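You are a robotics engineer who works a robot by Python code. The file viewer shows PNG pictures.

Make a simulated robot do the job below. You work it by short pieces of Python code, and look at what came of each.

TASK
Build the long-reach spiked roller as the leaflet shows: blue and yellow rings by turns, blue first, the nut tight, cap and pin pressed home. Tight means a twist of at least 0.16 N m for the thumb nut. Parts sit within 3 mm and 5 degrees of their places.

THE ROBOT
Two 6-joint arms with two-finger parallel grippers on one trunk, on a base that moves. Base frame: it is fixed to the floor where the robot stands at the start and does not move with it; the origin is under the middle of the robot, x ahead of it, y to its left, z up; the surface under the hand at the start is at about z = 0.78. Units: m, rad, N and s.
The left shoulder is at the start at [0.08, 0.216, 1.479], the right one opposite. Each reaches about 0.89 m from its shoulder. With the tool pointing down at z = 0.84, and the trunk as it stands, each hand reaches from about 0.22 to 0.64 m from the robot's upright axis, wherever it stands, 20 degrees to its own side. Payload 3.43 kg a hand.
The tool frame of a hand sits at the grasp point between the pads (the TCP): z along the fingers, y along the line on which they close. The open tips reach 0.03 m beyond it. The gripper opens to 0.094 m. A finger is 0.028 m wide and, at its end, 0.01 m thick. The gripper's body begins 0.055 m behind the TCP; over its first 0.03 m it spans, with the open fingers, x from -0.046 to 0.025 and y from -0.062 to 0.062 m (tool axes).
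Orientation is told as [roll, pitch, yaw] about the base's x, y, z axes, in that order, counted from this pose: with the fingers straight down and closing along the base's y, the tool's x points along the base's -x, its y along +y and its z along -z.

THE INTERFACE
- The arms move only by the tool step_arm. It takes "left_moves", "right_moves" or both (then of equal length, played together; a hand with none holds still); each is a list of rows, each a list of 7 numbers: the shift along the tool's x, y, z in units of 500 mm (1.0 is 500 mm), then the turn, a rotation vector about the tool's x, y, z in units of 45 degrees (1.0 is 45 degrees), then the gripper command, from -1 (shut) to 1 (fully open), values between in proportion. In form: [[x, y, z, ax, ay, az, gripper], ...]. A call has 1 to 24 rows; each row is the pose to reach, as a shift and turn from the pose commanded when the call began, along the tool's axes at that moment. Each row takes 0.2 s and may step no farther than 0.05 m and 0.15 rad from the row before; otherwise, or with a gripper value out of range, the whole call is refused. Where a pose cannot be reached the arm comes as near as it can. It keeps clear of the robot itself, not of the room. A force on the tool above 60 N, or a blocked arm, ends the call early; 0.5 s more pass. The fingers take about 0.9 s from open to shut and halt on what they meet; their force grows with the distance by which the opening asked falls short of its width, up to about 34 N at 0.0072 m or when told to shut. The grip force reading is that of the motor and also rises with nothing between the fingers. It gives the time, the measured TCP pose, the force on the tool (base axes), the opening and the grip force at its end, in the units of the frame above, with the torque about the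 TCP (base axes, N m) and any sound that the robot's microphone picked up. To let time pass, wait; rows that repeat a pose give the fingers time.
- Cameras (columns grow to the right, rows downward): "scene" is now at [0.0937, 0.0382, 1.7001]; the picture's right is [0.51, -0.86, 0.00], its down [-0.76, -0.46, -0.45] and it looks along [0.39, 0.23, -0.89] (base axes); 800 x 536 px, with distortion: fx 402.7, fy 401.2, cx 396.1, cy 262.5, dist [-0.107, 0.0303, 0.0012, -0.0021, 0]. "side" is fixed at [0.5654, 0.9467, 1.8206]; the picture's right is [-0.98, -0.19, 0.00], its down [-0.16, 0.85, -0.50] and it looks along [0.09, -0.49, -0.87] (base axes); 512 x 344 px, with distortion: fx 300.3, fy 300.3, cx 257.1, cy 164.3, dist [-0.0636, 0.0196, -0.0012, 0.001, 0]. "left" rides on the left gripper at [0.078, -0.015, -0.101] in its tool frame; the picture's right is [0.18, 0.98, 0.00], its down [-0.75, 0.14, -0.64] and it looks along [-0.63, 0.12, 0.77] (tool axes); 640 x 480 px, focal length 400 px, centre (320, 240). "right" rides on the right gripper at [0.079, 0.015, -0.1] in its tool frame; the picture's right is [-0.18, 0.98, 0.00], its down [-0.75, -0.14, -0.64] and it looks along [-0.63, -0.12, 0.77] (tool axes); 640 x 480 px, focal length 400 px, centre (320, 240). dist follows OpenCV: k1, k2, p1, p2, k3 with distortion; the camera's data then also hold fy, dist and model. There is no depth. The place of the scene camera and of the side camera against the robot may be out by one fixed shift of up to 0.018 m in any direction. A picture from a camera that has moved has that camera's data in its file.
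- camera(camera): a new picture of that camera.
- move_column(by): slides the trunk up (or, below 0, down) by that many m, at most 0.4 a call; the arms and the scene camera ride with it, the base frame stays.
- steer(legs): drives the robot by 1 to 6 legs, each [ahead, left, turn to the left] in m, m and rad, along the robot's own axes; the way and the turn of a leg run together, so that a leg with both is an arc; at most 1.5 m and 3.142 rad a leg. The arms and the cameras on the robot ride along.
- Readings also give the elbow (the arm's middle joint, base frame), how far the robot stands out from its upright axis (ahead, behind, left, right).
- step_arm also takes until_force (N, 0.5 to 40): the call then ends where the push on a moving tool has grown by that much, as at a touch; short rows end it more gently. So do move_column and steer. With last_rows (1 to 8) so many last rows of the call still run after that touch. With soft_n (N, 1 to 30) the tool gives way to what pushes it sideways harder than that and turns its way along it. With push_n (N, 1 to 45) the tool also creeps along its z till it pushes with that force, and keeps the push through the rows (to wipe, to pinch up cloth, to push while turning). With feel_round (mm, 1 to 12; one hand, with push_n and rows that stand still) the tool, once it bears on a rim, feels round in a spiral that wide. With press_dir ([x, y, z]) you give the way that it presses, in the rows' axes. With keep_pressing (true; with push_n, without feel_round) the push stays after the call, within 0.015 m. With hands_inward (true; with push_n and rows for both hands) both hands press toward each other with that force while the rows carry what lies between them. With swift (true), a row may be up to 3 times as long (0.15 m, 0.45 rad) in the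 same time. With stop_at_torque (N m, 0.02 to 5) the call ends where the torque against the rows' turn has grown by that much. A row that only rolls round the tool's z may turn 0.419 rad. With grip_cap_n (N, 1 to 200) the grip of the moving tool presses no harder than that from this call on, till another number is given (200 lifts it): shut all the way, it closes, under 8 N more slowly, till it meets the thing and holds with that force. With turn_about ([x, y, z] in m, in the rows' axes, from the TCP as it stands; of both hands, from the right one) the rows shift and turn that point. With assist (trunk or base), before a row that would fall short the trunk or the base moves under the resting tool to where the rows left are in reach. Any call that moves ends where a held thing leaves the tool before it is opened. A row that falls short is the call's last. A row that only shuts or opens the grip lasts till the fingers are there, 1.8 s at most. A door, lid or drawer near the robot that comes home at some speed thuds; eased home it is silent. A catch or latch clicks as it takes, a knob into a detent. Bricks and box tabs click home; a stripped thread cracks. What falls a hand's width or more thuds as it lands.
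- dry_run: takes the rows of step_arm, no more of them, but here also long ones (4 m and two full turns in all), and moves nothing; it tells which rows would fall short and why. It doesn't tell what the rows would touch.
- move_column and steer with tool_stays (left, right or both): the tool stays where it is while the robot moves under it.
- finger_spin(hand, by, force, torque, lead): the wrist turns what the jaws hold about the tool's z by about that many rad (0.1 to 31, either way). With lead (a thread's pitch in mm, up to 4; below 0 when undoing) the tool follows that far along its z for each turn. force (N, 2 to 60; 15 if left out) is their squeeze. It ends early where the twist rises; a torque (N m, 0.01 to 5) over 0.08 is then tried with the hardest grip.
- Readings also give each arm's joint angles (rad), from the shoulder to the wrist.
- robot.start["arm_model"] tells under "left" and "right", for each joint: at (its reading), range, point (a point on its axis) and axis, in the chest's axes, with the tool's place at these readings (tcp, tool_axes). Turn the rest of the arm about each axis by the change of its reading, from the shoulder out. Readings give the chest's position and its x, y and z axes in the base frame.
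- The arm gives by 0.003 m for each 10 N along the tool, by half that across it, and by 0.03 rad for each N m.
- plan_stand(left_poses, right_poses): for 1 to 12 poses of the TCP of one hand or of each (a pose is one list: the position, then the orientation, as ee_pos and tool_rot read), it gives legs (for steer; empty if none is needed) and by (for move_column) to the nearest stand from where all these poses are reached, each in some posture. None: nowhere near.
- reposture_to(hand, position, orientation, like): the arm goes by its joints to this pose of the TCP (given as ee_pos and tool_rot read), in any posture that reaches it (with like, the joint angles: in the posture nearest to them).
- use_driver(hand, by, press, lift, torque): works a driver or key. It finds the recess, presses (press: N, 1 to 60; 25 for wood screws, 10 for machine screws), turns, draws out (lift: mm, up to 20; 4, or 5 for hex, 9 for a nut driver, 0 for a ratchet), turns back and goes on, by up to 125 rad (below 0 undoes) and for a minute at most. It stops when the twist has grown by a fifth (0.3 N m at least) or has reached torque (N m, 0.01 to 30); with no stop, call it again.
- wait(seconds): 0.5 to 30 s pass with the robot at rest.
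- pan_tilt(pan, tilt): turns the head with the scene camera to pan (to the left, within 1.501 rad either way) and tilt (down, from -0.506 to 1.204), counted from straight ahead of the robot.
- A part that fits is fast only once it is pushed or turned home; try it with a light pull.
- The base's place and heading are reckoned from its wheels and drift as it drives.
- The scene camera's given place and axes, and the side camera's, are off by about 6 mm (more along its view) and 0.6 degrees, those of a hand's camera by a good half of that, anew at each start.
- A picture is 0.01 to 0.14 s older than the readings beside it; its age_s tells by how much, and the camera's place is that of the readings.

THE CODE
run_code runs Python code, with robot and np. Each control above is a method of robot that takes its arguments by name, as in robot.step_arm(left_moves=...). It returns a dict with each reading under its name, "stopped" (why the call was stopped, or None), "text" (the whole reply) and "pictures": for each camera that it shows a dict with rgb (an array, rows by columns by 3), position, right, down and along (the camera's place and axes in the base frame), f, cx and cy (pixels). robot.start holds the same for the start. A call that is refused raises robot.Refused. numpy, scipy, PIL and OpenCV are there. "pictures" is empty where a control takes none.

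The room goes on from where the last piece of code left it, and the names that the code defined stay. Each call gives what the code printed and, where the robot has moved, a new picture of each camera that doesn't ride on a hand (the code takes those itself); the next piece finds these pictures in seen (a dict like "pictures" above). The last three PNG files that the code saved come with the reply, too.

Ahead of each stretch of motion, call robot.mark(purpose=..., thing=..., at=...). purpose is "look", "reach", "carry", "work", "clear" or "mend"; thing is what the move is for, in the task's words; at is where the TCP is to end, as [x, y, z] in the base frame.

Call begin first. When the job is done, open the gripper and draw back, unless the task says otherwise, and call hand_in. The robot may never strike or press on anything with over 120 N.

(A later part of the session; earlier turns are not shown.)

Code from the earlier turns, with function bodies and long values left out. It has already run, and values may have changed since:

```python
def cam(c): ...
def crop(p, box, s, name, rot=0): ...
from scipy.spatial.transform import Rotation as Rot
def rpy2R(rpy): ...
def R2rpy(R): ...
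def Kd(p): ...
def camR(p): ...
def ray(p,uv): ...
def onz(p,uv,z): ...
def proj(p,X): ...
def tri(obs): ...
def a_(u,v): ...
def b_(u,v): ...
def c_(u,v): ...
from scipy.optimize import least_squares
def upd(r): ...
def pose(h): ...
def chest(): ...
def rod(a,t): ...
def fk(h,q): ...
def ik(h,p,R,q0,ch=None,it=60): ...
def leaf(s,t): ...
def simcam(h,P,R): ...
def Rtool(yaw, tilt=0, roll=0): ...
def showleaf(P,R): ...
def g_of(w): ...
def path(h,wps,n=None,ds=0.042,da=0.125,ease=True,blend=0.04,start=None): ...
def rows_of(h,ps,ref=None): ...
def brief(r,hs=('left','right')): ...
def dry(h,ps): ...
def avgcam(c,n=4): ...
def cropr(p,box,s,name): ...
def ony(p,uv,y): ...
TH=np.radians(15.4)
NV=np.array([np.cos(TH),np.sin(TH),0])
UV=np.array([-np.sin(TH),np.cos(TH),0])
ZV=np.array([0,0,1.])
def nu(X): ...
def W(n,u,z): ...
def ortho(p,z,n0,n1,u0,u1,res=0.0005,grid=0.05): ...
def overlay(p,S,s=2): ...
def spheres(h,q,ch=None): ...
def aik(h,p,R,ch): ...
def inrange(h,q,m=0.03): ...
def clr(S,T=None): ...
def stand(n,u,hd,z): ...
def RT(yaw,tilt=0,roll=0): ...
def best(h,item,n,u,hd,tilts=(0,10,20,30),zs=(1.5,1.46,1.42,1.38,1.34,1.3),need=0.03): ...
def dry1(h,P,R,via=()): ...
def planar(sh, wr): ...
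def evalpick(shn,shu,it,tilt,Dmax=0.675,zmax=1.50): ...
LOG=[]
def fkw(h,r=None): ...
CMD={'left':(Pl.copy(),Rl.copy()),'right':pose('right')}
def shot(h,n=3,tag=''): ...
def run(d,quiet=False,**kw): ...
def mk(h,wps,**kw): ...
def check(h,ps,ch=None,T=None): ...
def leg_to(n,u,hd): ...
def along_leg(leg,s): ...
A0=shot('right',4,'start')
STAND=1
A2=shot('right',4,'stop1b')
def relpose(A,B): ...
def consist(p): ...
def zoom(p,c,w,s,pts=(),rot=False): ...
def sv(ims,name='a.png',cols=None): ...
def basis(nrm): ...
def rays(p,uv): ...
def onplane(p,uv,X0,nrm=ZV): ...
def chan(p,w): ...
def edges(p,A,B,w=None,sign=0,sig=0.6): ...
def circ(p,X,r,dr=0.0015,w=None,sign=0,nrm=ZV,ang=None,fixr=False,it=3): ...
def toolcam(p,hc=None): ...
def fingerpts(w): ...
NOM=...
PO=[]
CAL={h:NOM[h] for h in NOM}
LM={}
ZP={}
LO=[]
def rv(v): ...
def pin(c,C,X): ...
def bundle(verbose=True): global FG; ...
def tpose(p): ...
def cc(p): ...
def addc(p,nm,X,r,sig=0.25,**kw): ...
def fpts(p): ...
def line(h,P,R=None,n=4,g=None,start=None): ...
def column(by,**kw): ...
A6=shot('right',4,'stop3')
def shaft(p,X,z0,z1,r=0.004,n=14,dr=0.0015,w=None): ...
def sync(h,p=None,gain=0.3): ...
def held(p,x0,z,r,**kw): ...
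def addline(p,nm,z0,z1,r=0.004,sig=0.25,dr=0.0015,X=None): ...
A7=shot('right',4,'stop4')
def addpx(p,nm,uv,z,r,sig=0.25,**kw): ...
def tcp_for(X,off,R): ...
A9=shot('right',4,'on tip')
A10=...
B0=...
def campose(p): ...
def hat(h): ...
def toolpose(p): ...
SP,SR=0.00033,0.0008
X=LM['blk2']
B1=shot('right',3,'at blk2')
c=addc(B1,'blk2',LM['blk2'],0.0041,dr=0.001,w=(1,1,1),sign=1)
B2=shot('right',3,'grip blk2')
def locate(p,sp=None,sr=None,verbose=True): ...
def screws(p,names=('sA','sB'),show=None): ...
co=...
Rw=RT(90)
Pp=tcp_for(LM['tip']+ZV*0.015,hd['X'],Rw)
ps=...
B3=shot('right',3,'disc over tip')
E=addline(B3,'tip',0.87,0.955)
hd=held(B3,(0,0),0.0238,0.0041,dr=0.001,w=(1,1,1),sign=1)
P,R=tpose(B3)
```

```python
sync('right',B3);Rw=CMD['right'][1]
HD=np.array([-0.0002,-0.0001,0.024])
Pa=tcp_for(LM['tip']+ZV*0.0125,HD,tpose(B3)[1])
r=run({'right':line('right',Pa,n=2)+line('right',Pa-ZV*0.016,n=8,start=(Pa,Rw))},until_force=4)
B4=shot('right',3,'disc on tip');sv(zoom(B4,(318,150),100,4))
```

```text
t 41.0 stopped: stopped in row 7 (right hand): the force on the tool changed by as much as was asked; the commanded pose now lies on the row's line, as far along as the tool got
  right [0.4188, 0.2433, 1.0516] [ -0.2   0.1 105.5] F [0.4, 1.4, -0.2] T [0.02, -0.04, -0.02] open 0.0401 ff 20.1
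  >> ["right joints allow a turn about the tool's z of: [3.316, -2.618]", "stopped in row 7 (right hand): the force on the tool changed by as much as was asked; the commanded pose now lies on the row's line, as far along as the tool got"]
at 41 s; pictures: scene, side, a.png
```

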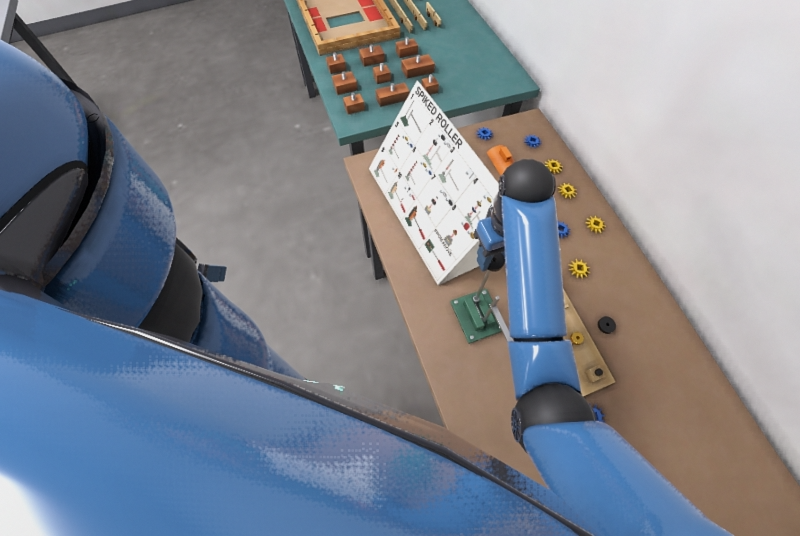

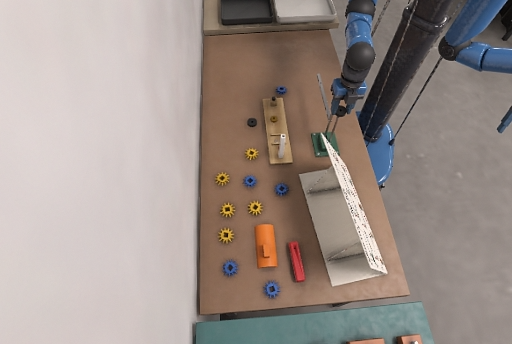

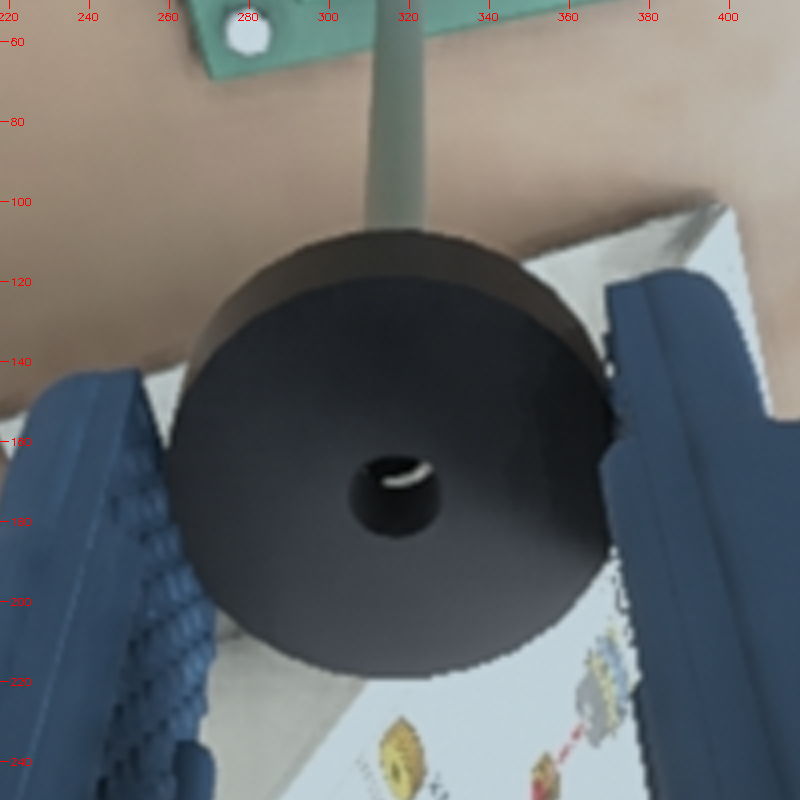

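```python
B4=shot('right',8,'disc on tip');LOG.pop(-2)
screws(B4);E=addline(B4,'tip',0.87,0.955);locate(B4)
P,R=tpose(B4);print('tcp',nu(P),'tip',R.T@(LM['tip']-P))
def ring3(X,r,n=36): 
    t=np.linspace(0,2*np.pi,n,endpoint=False);return X+r*np.c_[np.cos(t),np.sin(t),0*t]
def gam(p,g=0.5):
    q=dict(p);q['rgb']=(255*(p['rgb']/255.)**g).astype(np.uint8);return q
tc=toolcam(B4,CAL['right'])
sv([zoom(gam(B4),(317,170),20,16),zoom(gam(B4),(317,170),20,16,list(proj(tc,ring3(HD+[0,0,0.01],0.0042)))+list(proj(tc,ring3(HD,0.0042)))+list(proj(cc(B4),ring3(LM['tip'],0.0029)))),zoom(gam(B3),(317,170),20,16)],cols=3)
```

```text
sA ok 4.59 0.07 [ 0.1 -0.1]
  sB ok 4.46 0.07 [0.2 0.1]
line disc on tip hw 3.744 off 0.01 n 12 sd 0.06
locate disc on tip [ 0.  -0.  -0.   0.  -0.1  0. ] res [ 0.   0.2 -0.4 -0.2  0.2]
tcp [0.4686 0.1233 1.0525] tip [ 0.0004 -0.0007  0.0313]
at 41 s; pictures: a.png
```

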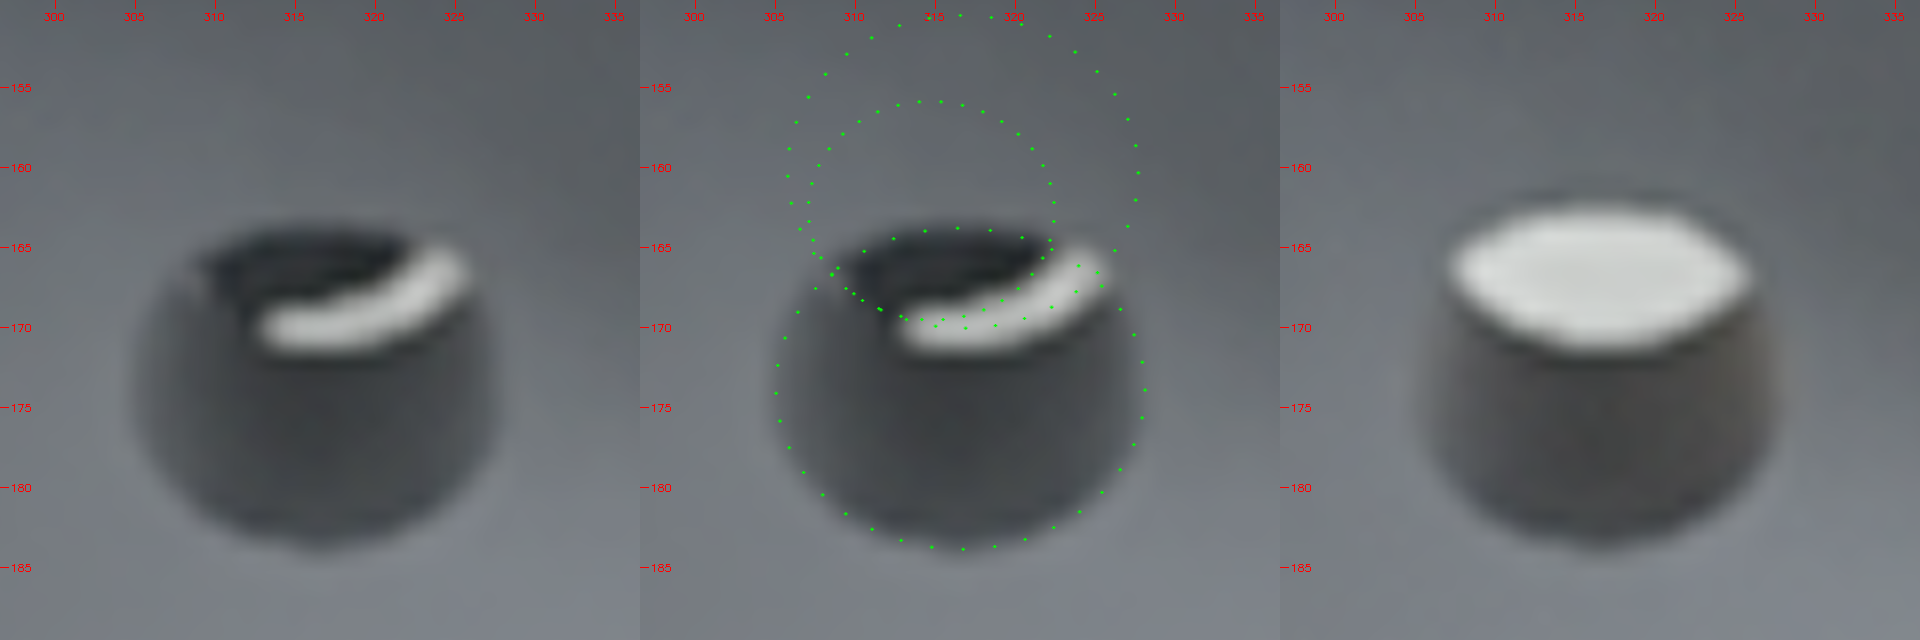

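```python
sync('right',B4);P,R=CMD['right']
Pa=P+R@[0.0005,-0.0005,0]
r=run({'right':[(Pa,R,-1.)]+line('right',Pa-ZV*0.012,n=4,start=(Pa,R))+line('right',np.r_[Pa[:2],0.977],n=13,start=(Pa-ZV*0.012,R))},until_force=9)
B5=shot('right',3,'disc down');sv(zoom(B5,(318,170),130,3))
```

```text
t 43.4 stopped: stopped in row 10 (right hand): the force on the tool changed by as much as was asked; the commanded pose now lies on the row's line, as far along as the tool got
  right [0.4194, 0.2424, 1.0283] [ -0.2   0.1 105.5] F [0.0, 3.1, 1.2] T [0.06, -0.05, -0.01] open 0.0401 ff 19.6
  >> ["right joints allow a turn about the tool's z of: [3.316, -2.618]", "stopped in row 10 (right hand): the force on the tool changed by as much as was asked; the commanded pose now lies on the row's line, as far along as the tool got"]
at 43 s; pictures: scene, side, a.png
```

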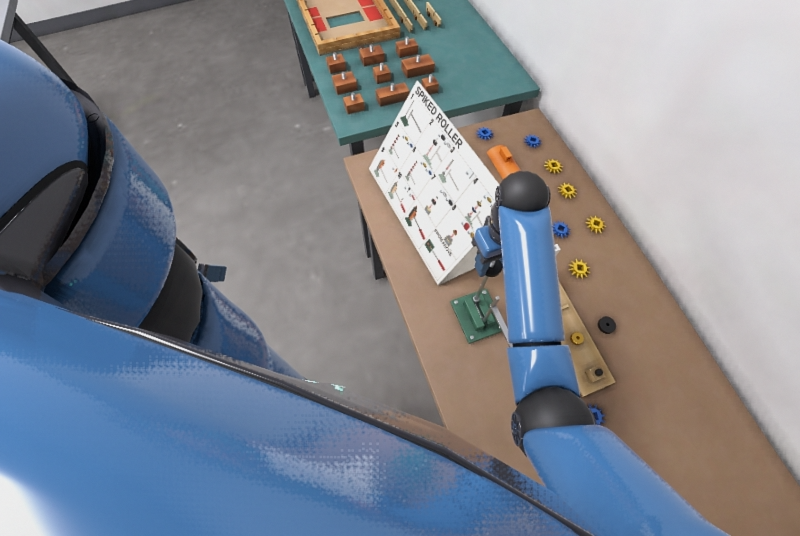

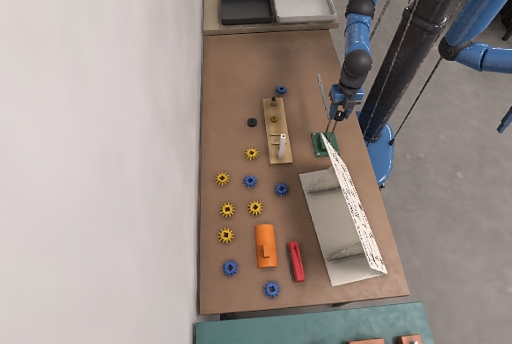

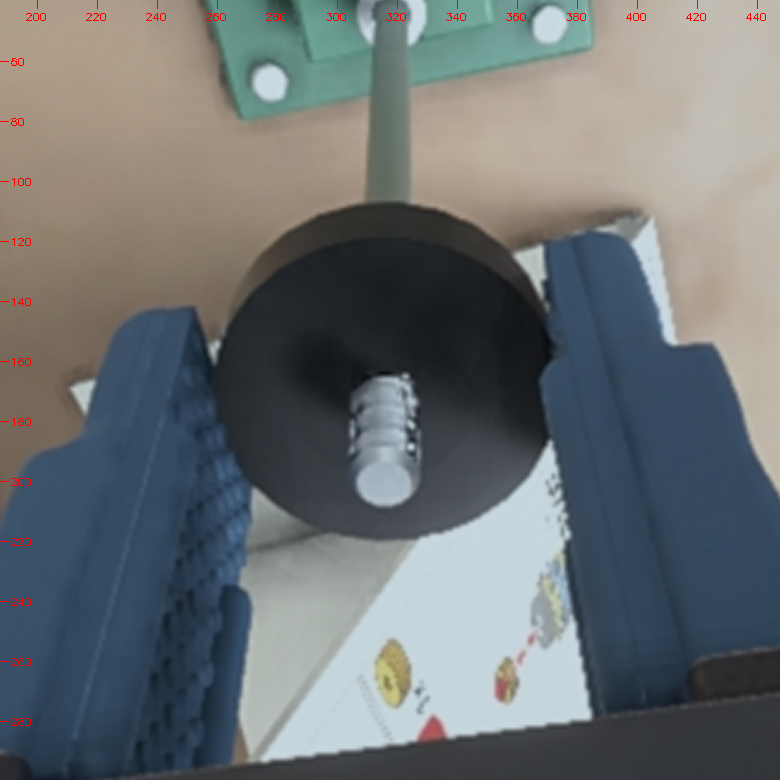

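```python
screws(B5);addline(B5,'tip',0.87,0.93);locate(B5);P,R=tpose(B5);print('tcp',nu(P),'tip',R.T@(LM['tip']-P))
sync('right',B5);P,R=CMD['right'];Rk=R
Pa=P+np.array([0,0.0005,0])
r=run({'right':line('right',np.r_[Pa[:2],0.977],n=10,start=(Pa,R))},until_force=12,soft_n=2)
B6=shot('right',3,'disc down');screws(B6);locate(B6);P,R=tpose(B6);print('tcp',nu(P),'tip',R.T@(LM['tip']-P))
sv(zoom(B6,(318,170),130,3))
```

```text
sA ok 4.65 0.04 [0.1 0.1]
  sB ok 4.47 0.06 [0.3 0.2]
line disc down hw 3.788 off 0.14 n 11 sd 0.07
locate disc down [ 0.1 -0.1 -0.  -0.1 -0.1  0. ] res [ 0.2 -0.  -0.3 -0.2 -0.1]
tcp [0.4687 0.1229 1.0278] tip [ 0.0001 -0.0006  0.0065]
t 44.4 stopped: stopped in row 3 (right hand): the force on the tool changed by as much as was asked; the commanded pose now lies on the row's line, as far along as the tool got
  right [0.4196, 0.2447, 1.0256] [ -0.1   0.3 105.4] F [0.2, 0.2, -0.5] T [-0.03, 0.02, -0.04] open 0.0401 ff 19.9
  >> ["right joints allow a turn about the tool's z of: [3.316, -2.618]", "stopped in row 3 (right hand): the force on the tool changed by as much as was asked; the commanded pose now lies on the row's line, as far along as the tool got"]
  sA ok 4.57 0.1 [0.3 0.2]
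  sB ok 4.48 0.1 [0.5 0.1]
locate disc down [ 0.2 -0.  -0.  -0.1 -0.3 -0. ] res [-0.  -0.2 -0.4 -0. ]
tcp [0.4693 0.1241 1.0261] tip [ 0.0012 -0.0001  0.0049]
at 44 s; pictures: scene, side, a.png
```

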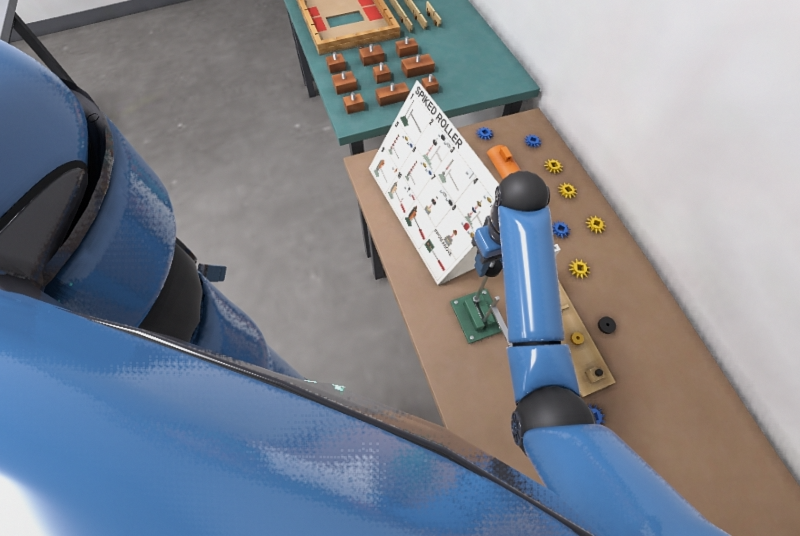

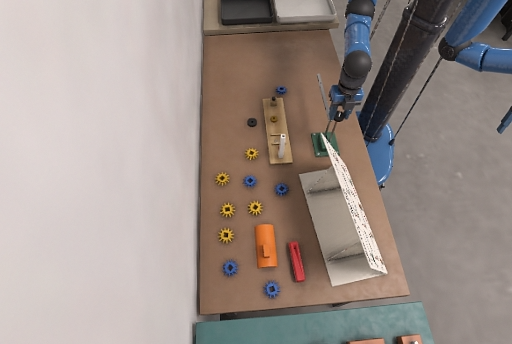

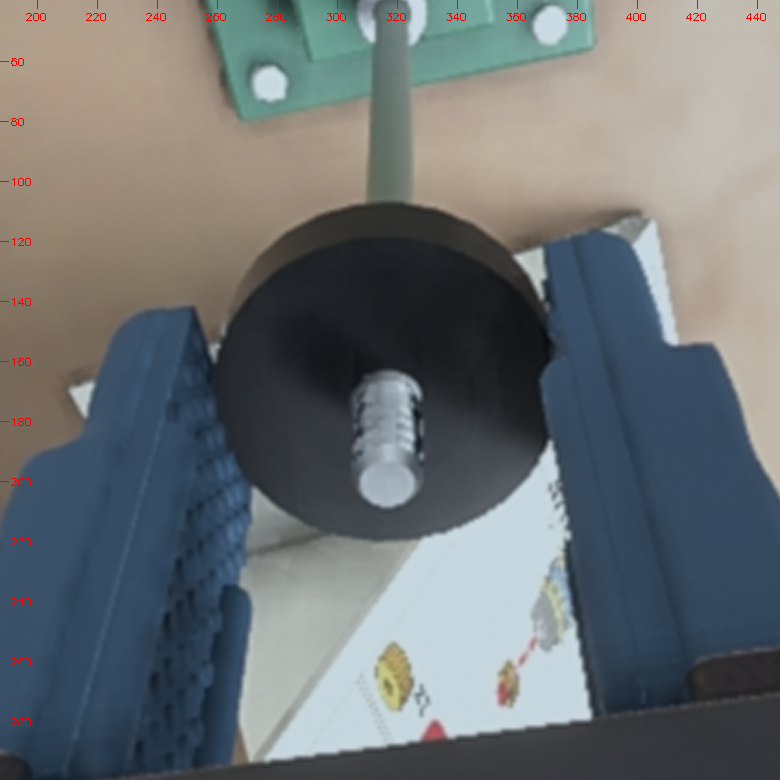

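```python
B6b=shot('right',8,'disc down b');LOG.pop()
ims=[zoom(gam(p),(317,182),30,11) for p in(B5,B6b)]
ims.append(zoom(A7,(316,115),30,11));ims.append(zoom(A10,(320,240),30,11))
sv(ims,cols=2)
for p in(B5,B6):
    c=circ(cc(p),LM['tip'],0.0029,dr=0.0008,w=(1,1,1),sign=-1,ang=np.r_[0:180:5],fixr=True);P,R=tpose(p);print(c['uv'],R.T@(c['X']-P),c['res'])
    co=held(p,(0,0),0.024,0.021,dr=0.001,ang=np.r_[-50:50:4,130:230:4]);print(co['X'],co['r'],co['res'])
for p in(A7,A6):
    q=cc(p);print(proj(q,[LM['tip']-ZV*d for d in(0,0.003,0.02,0.025,0.03)]))
```

```text
[315.8907 201.3239] [-0.0001 -0.0002  0.0065] 0.06848731988956203
[-0.0001 -0.0002  0.024 ] 0.020943366983593524 0.03739136582244595
[316.6948 201.3768] [0.0009 0.0003 0.0049] 0.051507544988966064
[-0.0002 -0.0002  0.024 ] 0.020994832611738824 0.02681965517811573
[[314.4988 134.2563]
 [314.5825 131.0193]
 [315.0155 114.2631]
 [315.1309 109.7938]
 [315.2417 105.5097]]
[[481.8953 131.8881]
 [479.5625 128.5861]
 [467.5216 111.5426]
 [464.3197 107.0105]
 [461.2545 102.6718]]
at 44 s; pictures: a.png
```

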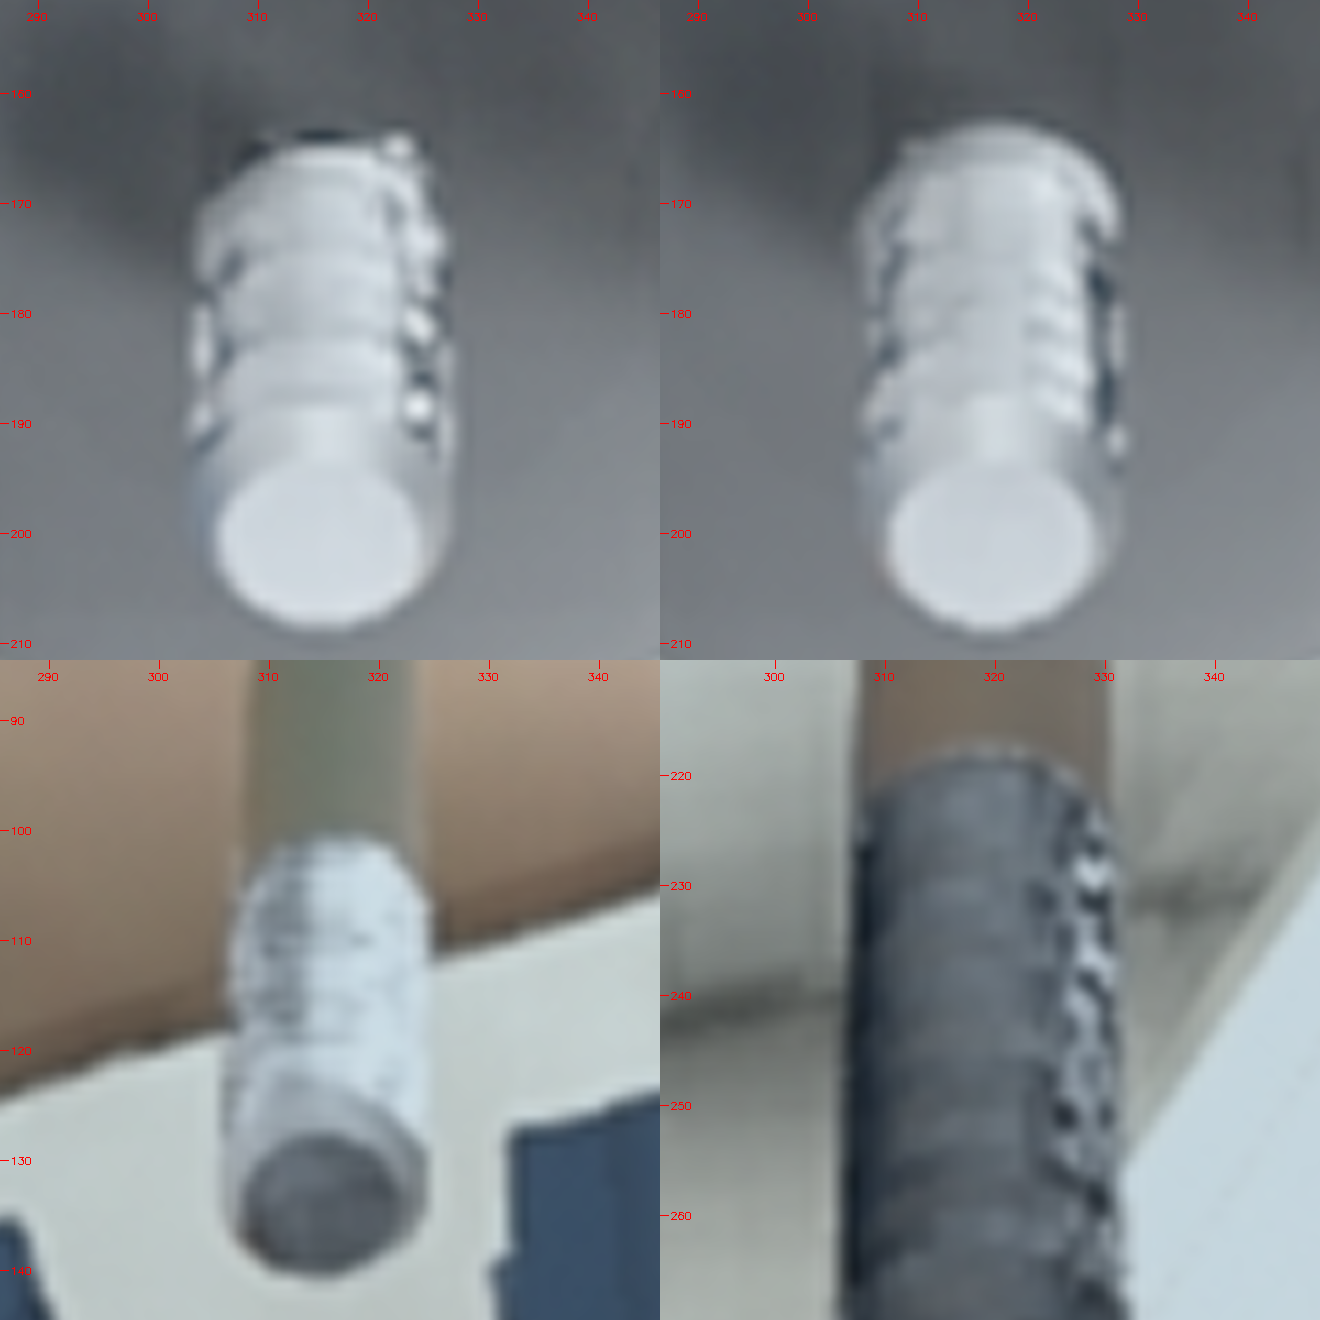

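```python
P,R=tpose(B6);CMD['right']=(P,R)
def tl(P,R,d): return P+R@np.array(d,float)*1e-3
ps=[(tl(P,R,d),R,-1.) for d in[(0.3,0.1,0),(0.45,0.15,1.2),(0.6,0.2,1.5),(0.75,0.25,1.8),(0.6,0.2,3),(0.5,0.2,5),(0.5,0.2,8)]]
r=run({'right':ps},until_force=12)
B7=shot('right',4,'disc step');screws(B7);locate(B7);P,R=tpose(B7);print('tcp',nu(P),'tip',R.T@(LM['tip']-P))
sv(zoom(gam(B7),(317,182),30,11))
```

```text
t 46.2 stopped: None
  right [0.4189, 0.2433, 1.0189] [ -0.2   0.2 105.4] F [0.5, 0.0, 0.2] T [0.03, 0.02, 0.01] open 0.0401 ff 20.0
  >> ["right joints allow a turn about the tool's z of: [3.316, -2.618]"]
  sA ok 4.59 0.11 [1.2 0.6]
  sB ok 4.46 0.09 [1.1 0.7]
locate disc step [ 0.6 -0.2 -0.1 -0.3 -0.7 -0.1] res [-0.8 -0.3 -0.5 -0.4]
tcp [0.4688 0.1234 1.0187] tip [ 0.0006 -0.0006 -0.0025]
at 46 s; pictures: scene, side, a.png
```

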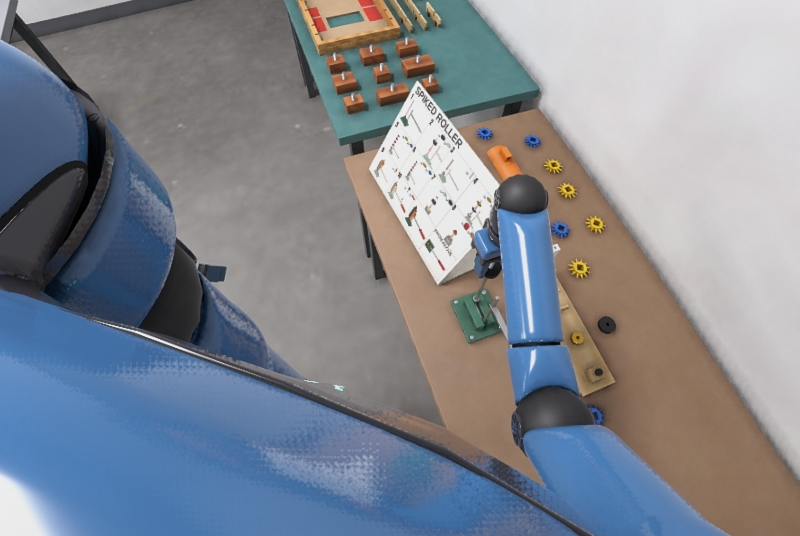

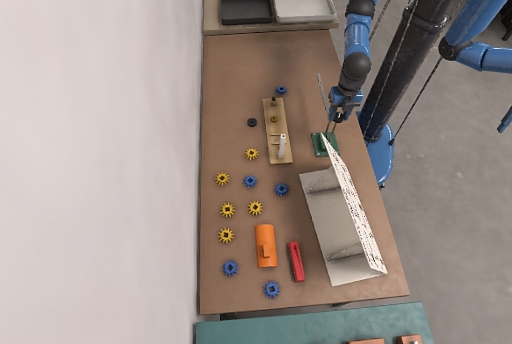

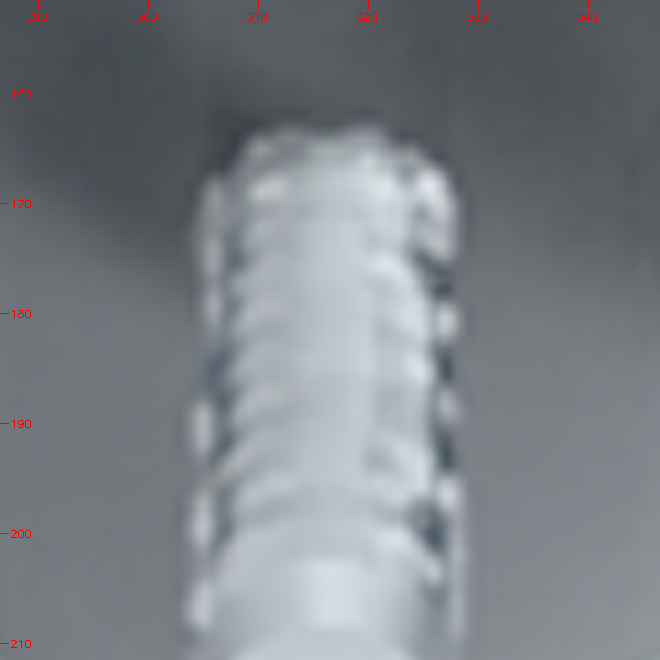

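```python
sync('right',B7);P,R=CMD['right']
r=run({'right':line('right',np.r_[P[:2],0.977],n=8)},until_force=12,soft_n=2)
if not r['stopped']:
    robot.mark(purpose='clear',thing='black disc',at=CMD['right'][0].tolist())
    run({'right':[(*CMD['right'],g_of(0.056))]})
    B8=shot('right',4,'released blk2')
    sv([zoom(B8,(318,110),110,3),zoom(A0,(575,35),55,6),zoom(A6,(165,115),55,6),zoom(A2,(255,260),55,6)],cols=2)
```

```text
t 48.4 stopped: None
  right [0.4191, 0.2444, 0.9763] [ -0.2   0.2 105.4] F [-0.9, 1.5, 0.2] T [-0.02, 0.02, 0.03] open 0.0401 ff 19.6
  >> ["right joints allow a turn about the tool's z of: [3.316, -2.618]"]
t 48.9 stopped: None
  right [0.4191, 0.2445, 0.9764] [ -0.2   0.2 105.4] F [-0.2, -0.2, 1.0] T [0.0, 0.02, -0.03] open 0.0562 ff 0.0
  >> ["right joints allow a turn about the tool's z of: [3.316, -2.618]", 'heard: thud']
at 49 s; pictures: scene, side, a.png
```

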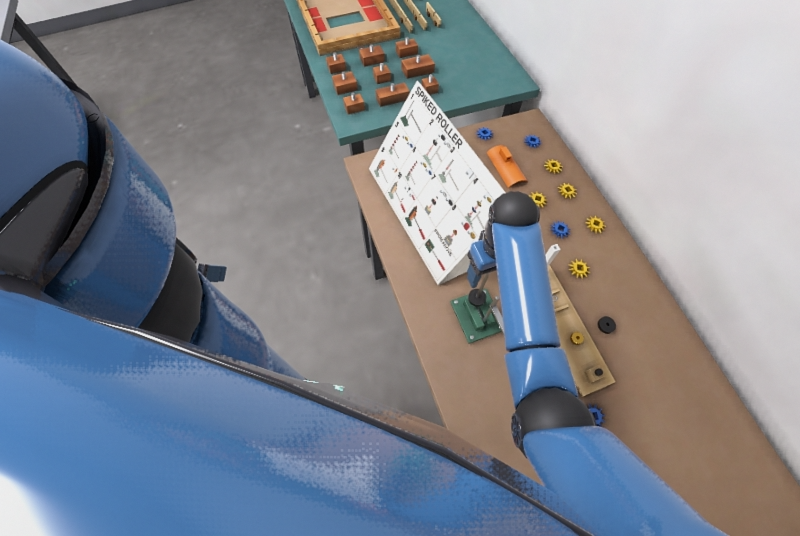

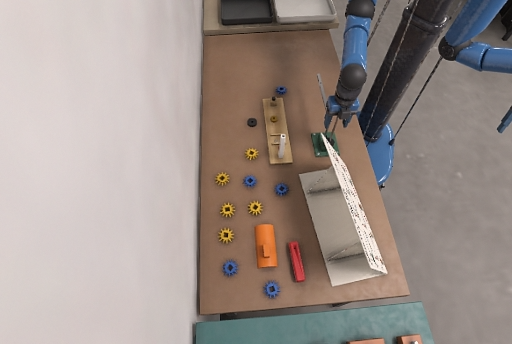

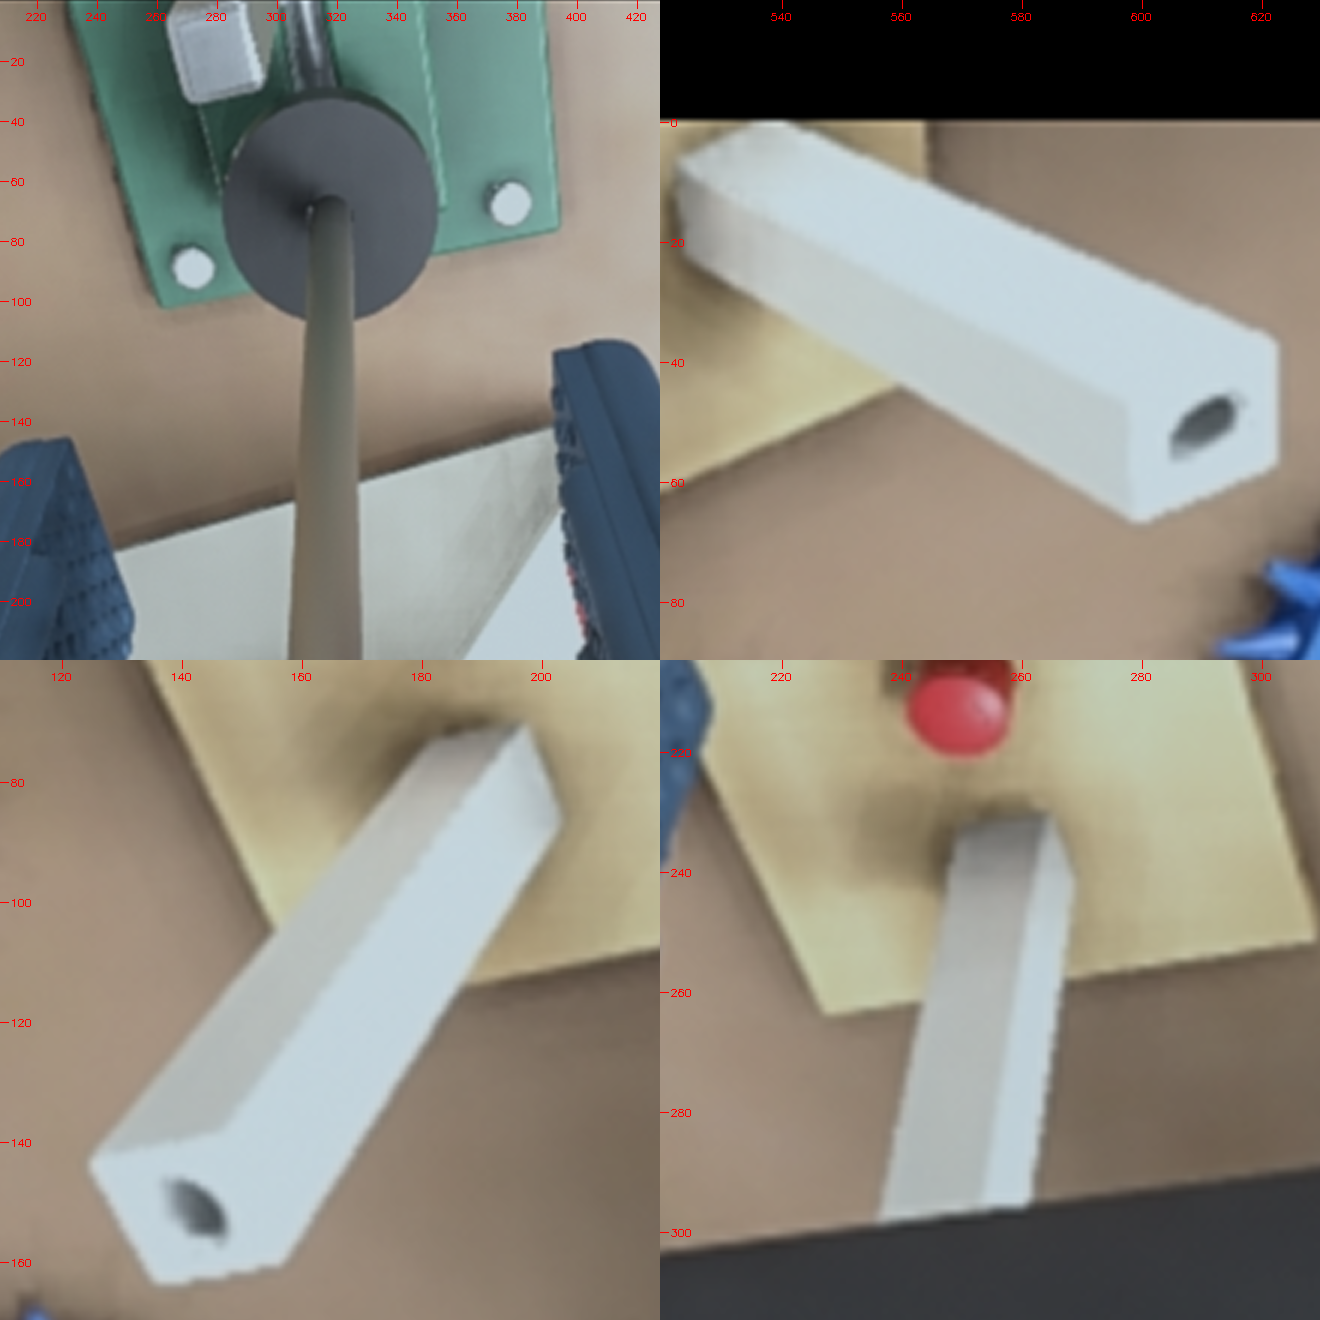

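```python
screws(B8);addline(B8,'tip',0.9,0.98)
for p in(B5,B6):
    c=circ(cc(p),LM['tip'],0.0029,dr=0.0008,w=(1,1,1),sign=-1,ang=np.r_[0:180:5],fixr=True);PO.append((p,'tip',c['uv'],0.3))
bundle(verbose=['tip','sA','sB','nut','blk1','w1'])
for p in(B5,B6,B7,B8,A9): P,R=tpose(p);print(p['tag'],R.T@(LM['tip']-P))
T=[tri([(cc(A0),a),(cc(A6),b)]) for a,b in[((622.8,36.5),(157,160.3)),((622.8,57),(136,164.2)),((599.8,66.8),(124.3,143)),((598,46.5),(146.5,138.3))]]
for t in T: print(nu(t[0]),np.round(t[1],4))
print('top',nu(np.mean([t[0] for t in T],0)))
for uv in[(197.3,70.2),(203.3,86.3),(182,73)]: print(nu(onz(cc(A6),uv,0.788)))
for uv in[(264.5,230),(268.7,241.5),(249,232.5)]: print(nu(onz(cc(A2),uv,0.788)))
for z in(0.835,0.84,0.845):
    c=circ(cc(B8),np.r_[LM['tip'][:2],z],0.021,dr=0.002,ang=np.r_[-40:60:4,120:220:4]);print(z,nu(c['X']),c['r'])
```

```text
sA ok 4.66 0.06 [1.  0.8]
  sB ok 4.48 0.06 [0.8 1. ]
line released blk2 hw 3.82 off 0.72 n 12 sd 0.11
left d mm,mrad [ 1.3  2.4  0.3  1.5 -1.2 -3.7] sd [0.7 0.8 0.7 4.4 4.8 3.2]
right d mm,mrad [-4.  -0.2 -2.8 -3.9 -8.4 -3.5] sd [0.5 0.2 0.6 0.8 1.3 1.7]
finger [ 0.8  -0.38] drift [-5.4  2.9 12.4] rms pts 0.32 fing 0.97 pose 0.51 lines [[0.5], [0.4], [0.8], [-0.4]]
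   blk1 [ 0.7628 -0.0346  0.7891] [1.2 0.8 1.9]
   nut [ 0.6687 -0.0396  0.7992] [0.6 0.6 1.7]
   sA [0.5067 0.1441 0.791 ] [0.2 0.5 1.1]
   sB [0.4308 0.1426 0.7929] [0.4 0.6 1.9]
   tip [0.4691 0.123  1.0214] [0.2 0.5 0.8]
   w1 [0.6691 0.0715 0.7886] [0.3 0.7 1. ]
disc down [-0.     -0.0003  0.0064]
disc down [0.0011 0.0002 0.0046]
disc step [ 0.0005 -0.0004 -0.0026]
released blk2 [ 0.001  -0.0001 -0.0443]
on tip [-0.0049 -0.0009  0.0214]
[0.652  0.1551 0.9268] [0.0004 0.0004]
[0.6669 0.1549 0.9275] [0.0003 0.0003]
[0.6642 0.1372 0.9324] [0.0005 0.0005]
[0.6503 0.1378 0.9293] [0.0004 0.0004]
top [0.6584 0.1463 0.929 ]
[0.6508 0.1388 0.788 ]
[0.6507 0.1536 0.788 ]
[0.6655 0.1386 0.788 ]
[0.6513 0.1391 0.788 ]
[0.6512 0.1544 0.788 ]
[0.6674 0.1393 0.788 ]
0.835 [0.4696 0.1247 0.835 ] 0.021449117390346287
0.84 [0.4693 0.1232 0.84  ] 0.021013484641486595
0.845 [0.4689 0.1217 0.845 ] 0.02057752716820539
at 49 s; pictures: none, as the robot has not moved
```

```python
AX=W(0.4691,0.1236,1.0203)
sync('right',B8)
Rc=RT(90,15);Pc=W(0.6587,0.1466,0.917)
robot.mark(purpose='reach',thing='core',at=Pc.tolist())
ps=mk('right',[(W(0.47,0.09,1.02),None,None),(W(0.57,0.075,1.02),RT(90,6),g_of(0.05)),(Pc+ZV*0.052-UV*0.01,Rc,g_of(0.045))],blend=0.02);check('right',ps)
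t=robot.dry_run(right_moves=rows_of('right',ps,CMD['right']))['text'];print(t)
print(aik('right',Pc,Rc,(chest()[0]-ZV*0.04,chest()[1])))
if t.startswith('every'):
    run({'right':ps});C0=shot('right',4,'pre core')
    def boxpts(c,yaw,hw,z0,z1):
        a=rv(ZV*(TH+np.radians(yaw)));return np.array([np.r_[c[:2],z]+a@[sx*hw,sy*hw,0] for z in(z0,z1) for sx,sy in((1,1),(-1,1),(-1,-1),(1,-1))])
    sv(zoom(C0,(318,110),110,5,proj(cc(C0),boxpts(Pc,0,0.0078,0.788,0.929))))
```

```text
rows 9 leaflet clearance 0.073 at 0 max dq 0.17 q_end [-0.2   0.61  0.    0.88  0.17 -1.28 -0.7 ]
every row is in reach
[-0.2153  0.6641  0.      0.7453  0.1699 -1.2048 -0.7003]
t 51.8 stopped: None
  right [0.5986, 0.3071, 0.9697] [ -0.2 -14.9 105.5] F [-0.6, -0.2, 0.3] T [-0.02, 0.01, 0.03] open 0.0449 ff 0.1
  >> ["right joints allow a turn about the tool's z of: [3.665, -2.269]"]
at 52 s; pictures: scene, side, a.png
```

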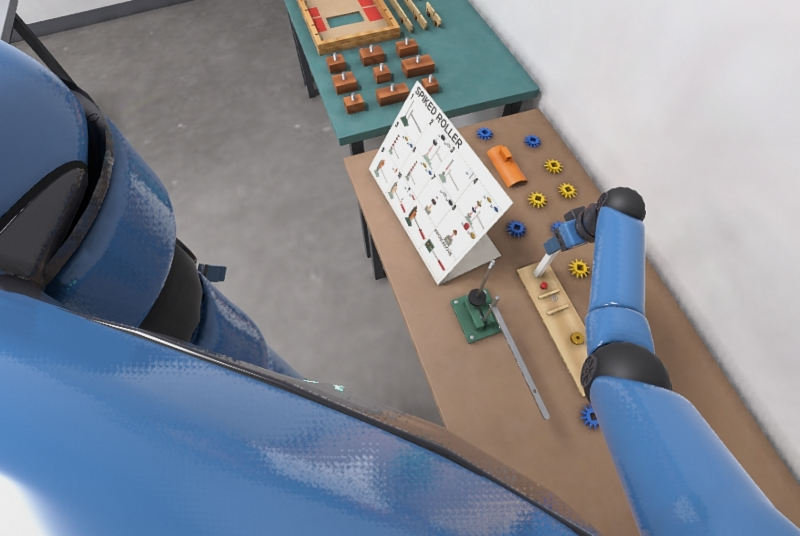

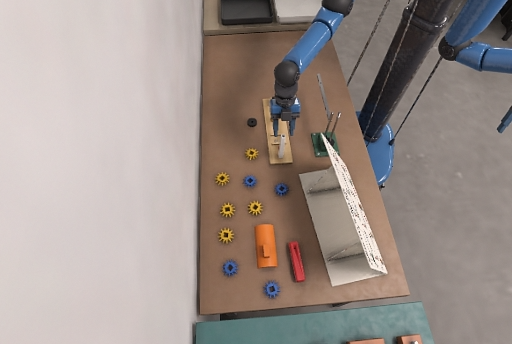

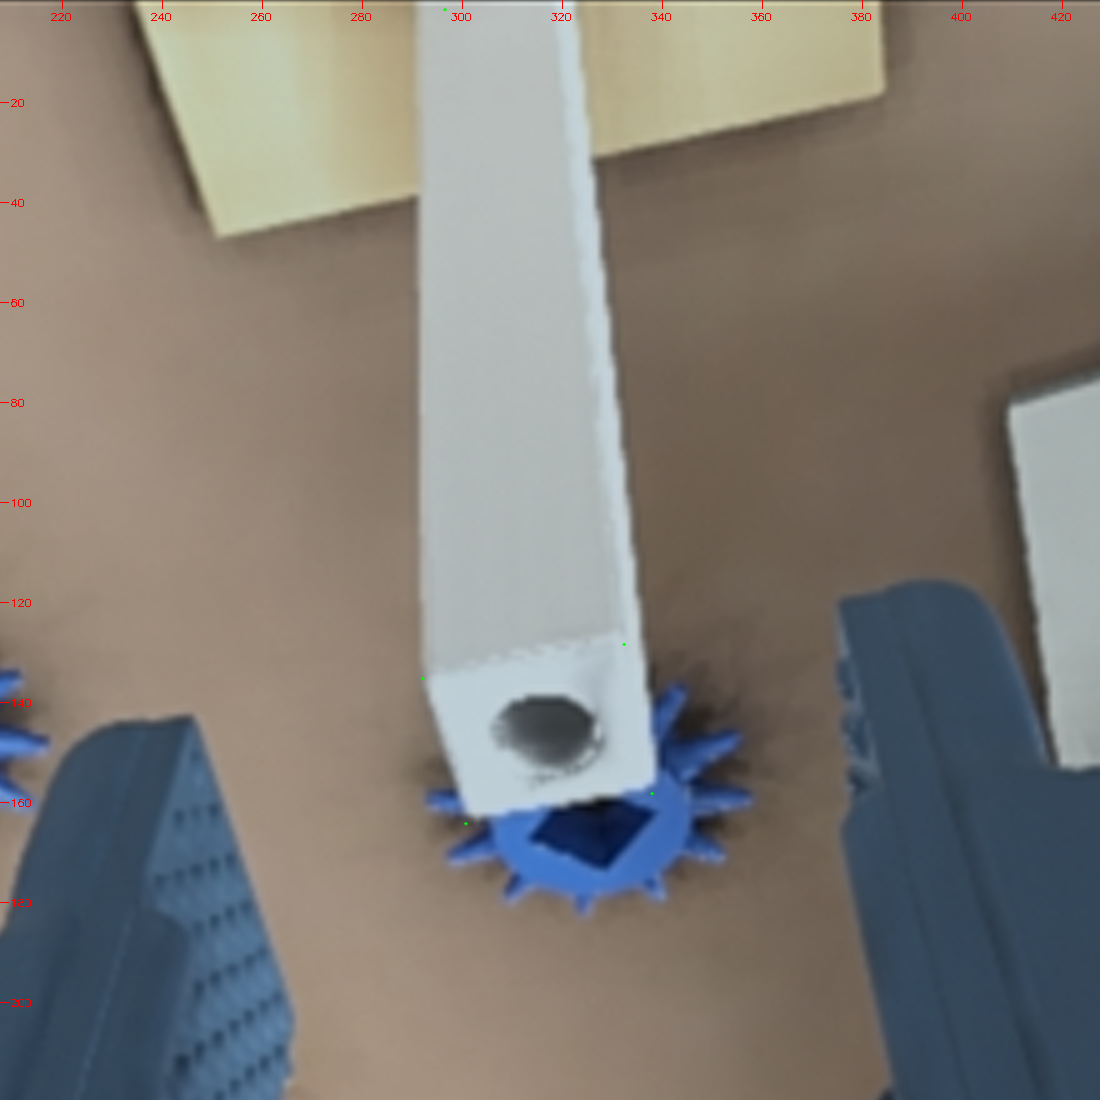

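```python
def fitsegs(views,x0,scale,prior=None,win=(4,2.5,1.8),n=12,w=None,minst=3,verbose=True,mask=None):
    """views: list of (camera dict, fn(params)->list of (A,B) 3D segments). Edge search across each projected segment."""
    x=np.array(x0,float);scale=np.array(scale,float);prior=np.array(prior if prior is not None else scale*10,float)
    for wn in win:
        obs=[]
        for vi,(q,fn) in enumerate(views):
            for si,(A,B) in enumerate(fn(x)):
                t=np.linspace(0.12,0.88,n)[:,None];U=proj(q,A+(B-A)*t);d=U[-1]-U[0];d/=np.linalg.norm(d);nr=np.array([-d[1],d[0]])
                ok=(U[:,0]>4)&(U[:,0]<q['rgb'].shape[1]-5)&(U[:,1]>3)&(U[:,1]<q['rgb'].shape[0]-5)
                if mask is not None: ok&=mask(q,U)
                if ok.sum()<2: continue
                E,s=edges(q,U[ok]-nr*wn,U[ok]+nr*wn,w);k=s>minst
                if k.sum()>=2: obs.append((vi,si,E[k]))
        def res(v):
            S=[fn(v) for q,fn in views];o=[]
            for vi,si,E in obs:
                a,b=proj(views[vi][0],np.array(S[vi][si]));d=(b-a)/np.linalg.norm(b-a);o.append((E-a)@[-d[1],d[0]]/0.3)
            return np.r_[np.concatenate(o),(v-x0)/prior]
        f=least_squares(res,x,x_scale=scale,loss='cauchy',f_scale=1.5);x=f.x
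    sd=np.sqrt(np.diag(np.linalg.pinv(f.jac.T@f.jac)))*2
    if verbose: print('fit',x.round(5),'sd',sd.round(5),'med res px',(np.median(abs(f.fun[:-len(x)]))*0.3).round(2),'n',len(f.fun))
    return x,[np.concatenate([E for v,s,E in obs if v==vi]+[np.zeros((0,2))]) for vi in range(len(views))]
def silh(C,o,top=True,bottom=True):
    """outline edges of a prism (C: 2k corners, bottom then top, anticlockwise about its axis) seen from o"""
    k=len(C)//2;ax=C[k]-C[0];ax=ax/np.linalg.norm(ax);cen=C.mean(0)
    vis=[]
    for i in range(k):
        j=(i+1)%k;nr=np.cross(C[j]-C[i],ax);nr*=np.sign(nr@(C[i]-cen));vis.append(nr@(o-C[i])>0)
    tv=ax@(o-C[k])>0;bv=ax@(o-C[0])<0;S=[]
    for i in range(k):
        j=(i+1)%k
        if vis[i]!=vis[i-1]: S.append((i,i+k))
        if top and vis[i]!=tv: S.append((i+k,j+k))
        if bottom and vis[i]!=bv: S.append((i,j))
    return S
def coreview(q,x0,fn,**kw):
    S=silh(fn(x0),q['position'],**kw)
    def g(v): C=fn(v);return [(C[a],C[b]) for a,b in S]
    return q,g
fn=lambda v:boxpts(W(v[0],v[1],0),v[2],v[3],0.788,v[4])
x0=[0.6587,0.1466,0,0.0078,0.929]
xc,Es=fitsegs([coreview(cc(p),x0,fn) for p in(C0,A6,A0)],x0,[1e-3,1e-3,1,1e-3,1e-3])
sv([zoom(C0,(318,90),90,3,Es[0]),zoom(A6,(165,115),54,5,Es[1]),zoom(A0,(575,45),54,5,Es[2])])
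```

```text
fit [0.6585 0.1462 1.7195 0.0078 0.9291] sd [0.0001 0.0001 0.6231 0.     0.0002] med res px 0.17 n 187
at 52 s; pictures: a.png
```

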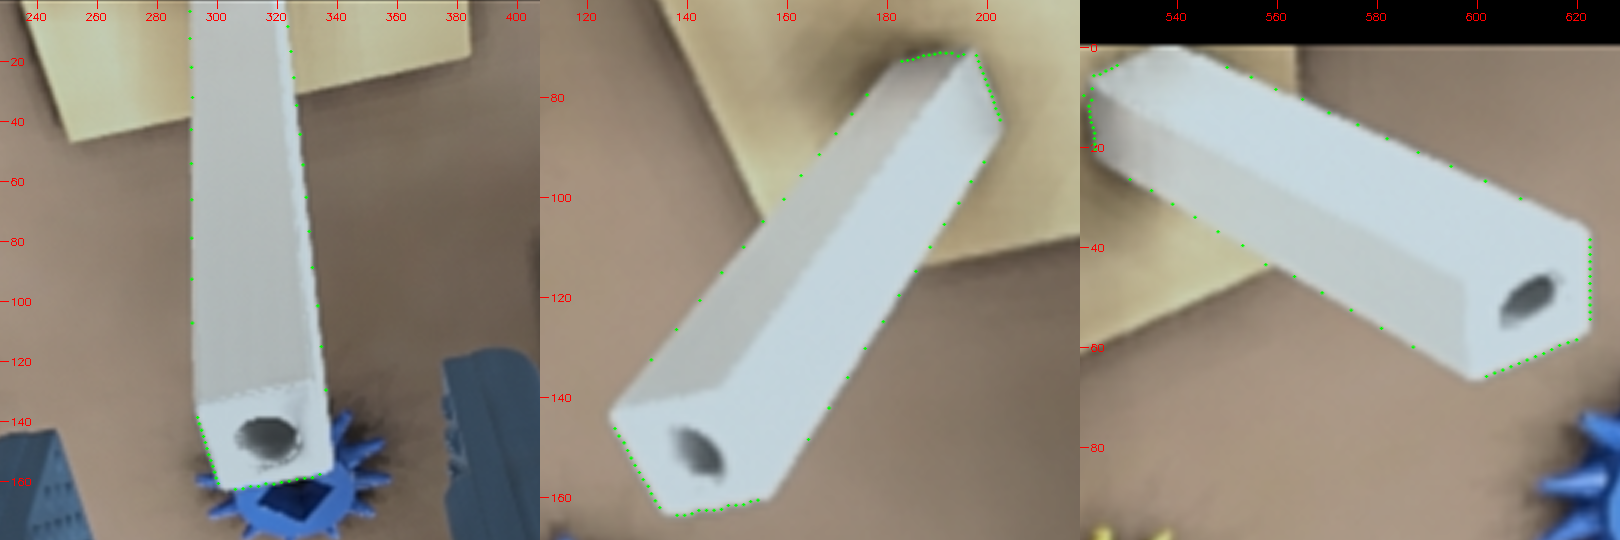

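```python
sync('right',C0)
Rc=RT(91.2,15);Pc=W(0.6585,0.1462,0.9155)
run({'right':mk('right',[(Pc+ZV*0.04,Rc,g_of(0.032))],n=2)},quiet=True)
column(-0.04)
C1=shot('right',4,'at core');P,R=tpose(C1);print(nu(P),np.degrees(R2rpy(R)))
x1,Es=fitsegs([coreview(cc(C1),xc,fn,bottom=False)],xc,[1e-3,1e-3,1,1e-3,1e-3],prior=[2e-3,2e-3,1,1e-5,5e-4])
print('core top in tool',R.T@(W(x1[0],x1[1],x1[4])-P))
sv(zoom(C1,(318,150),150,3,Es[0]))
```

```text
column None [0.1776, -0.1985, 1.4672] [-0.797, 0.043]
[0.6578 0.1452 0.9155] [  0.2342 -15.0611 106.7907]
fit [0.6584 0.1469 2.9863 0.0078 0.9279] sd [0.0002 0.0014 1.0495 0.     0.0009] med res px 0.23 n 53
core top in tool [-0.0048 -0.0006 -0.0116]
at 54 s; pictures: scene, side, a.png
```

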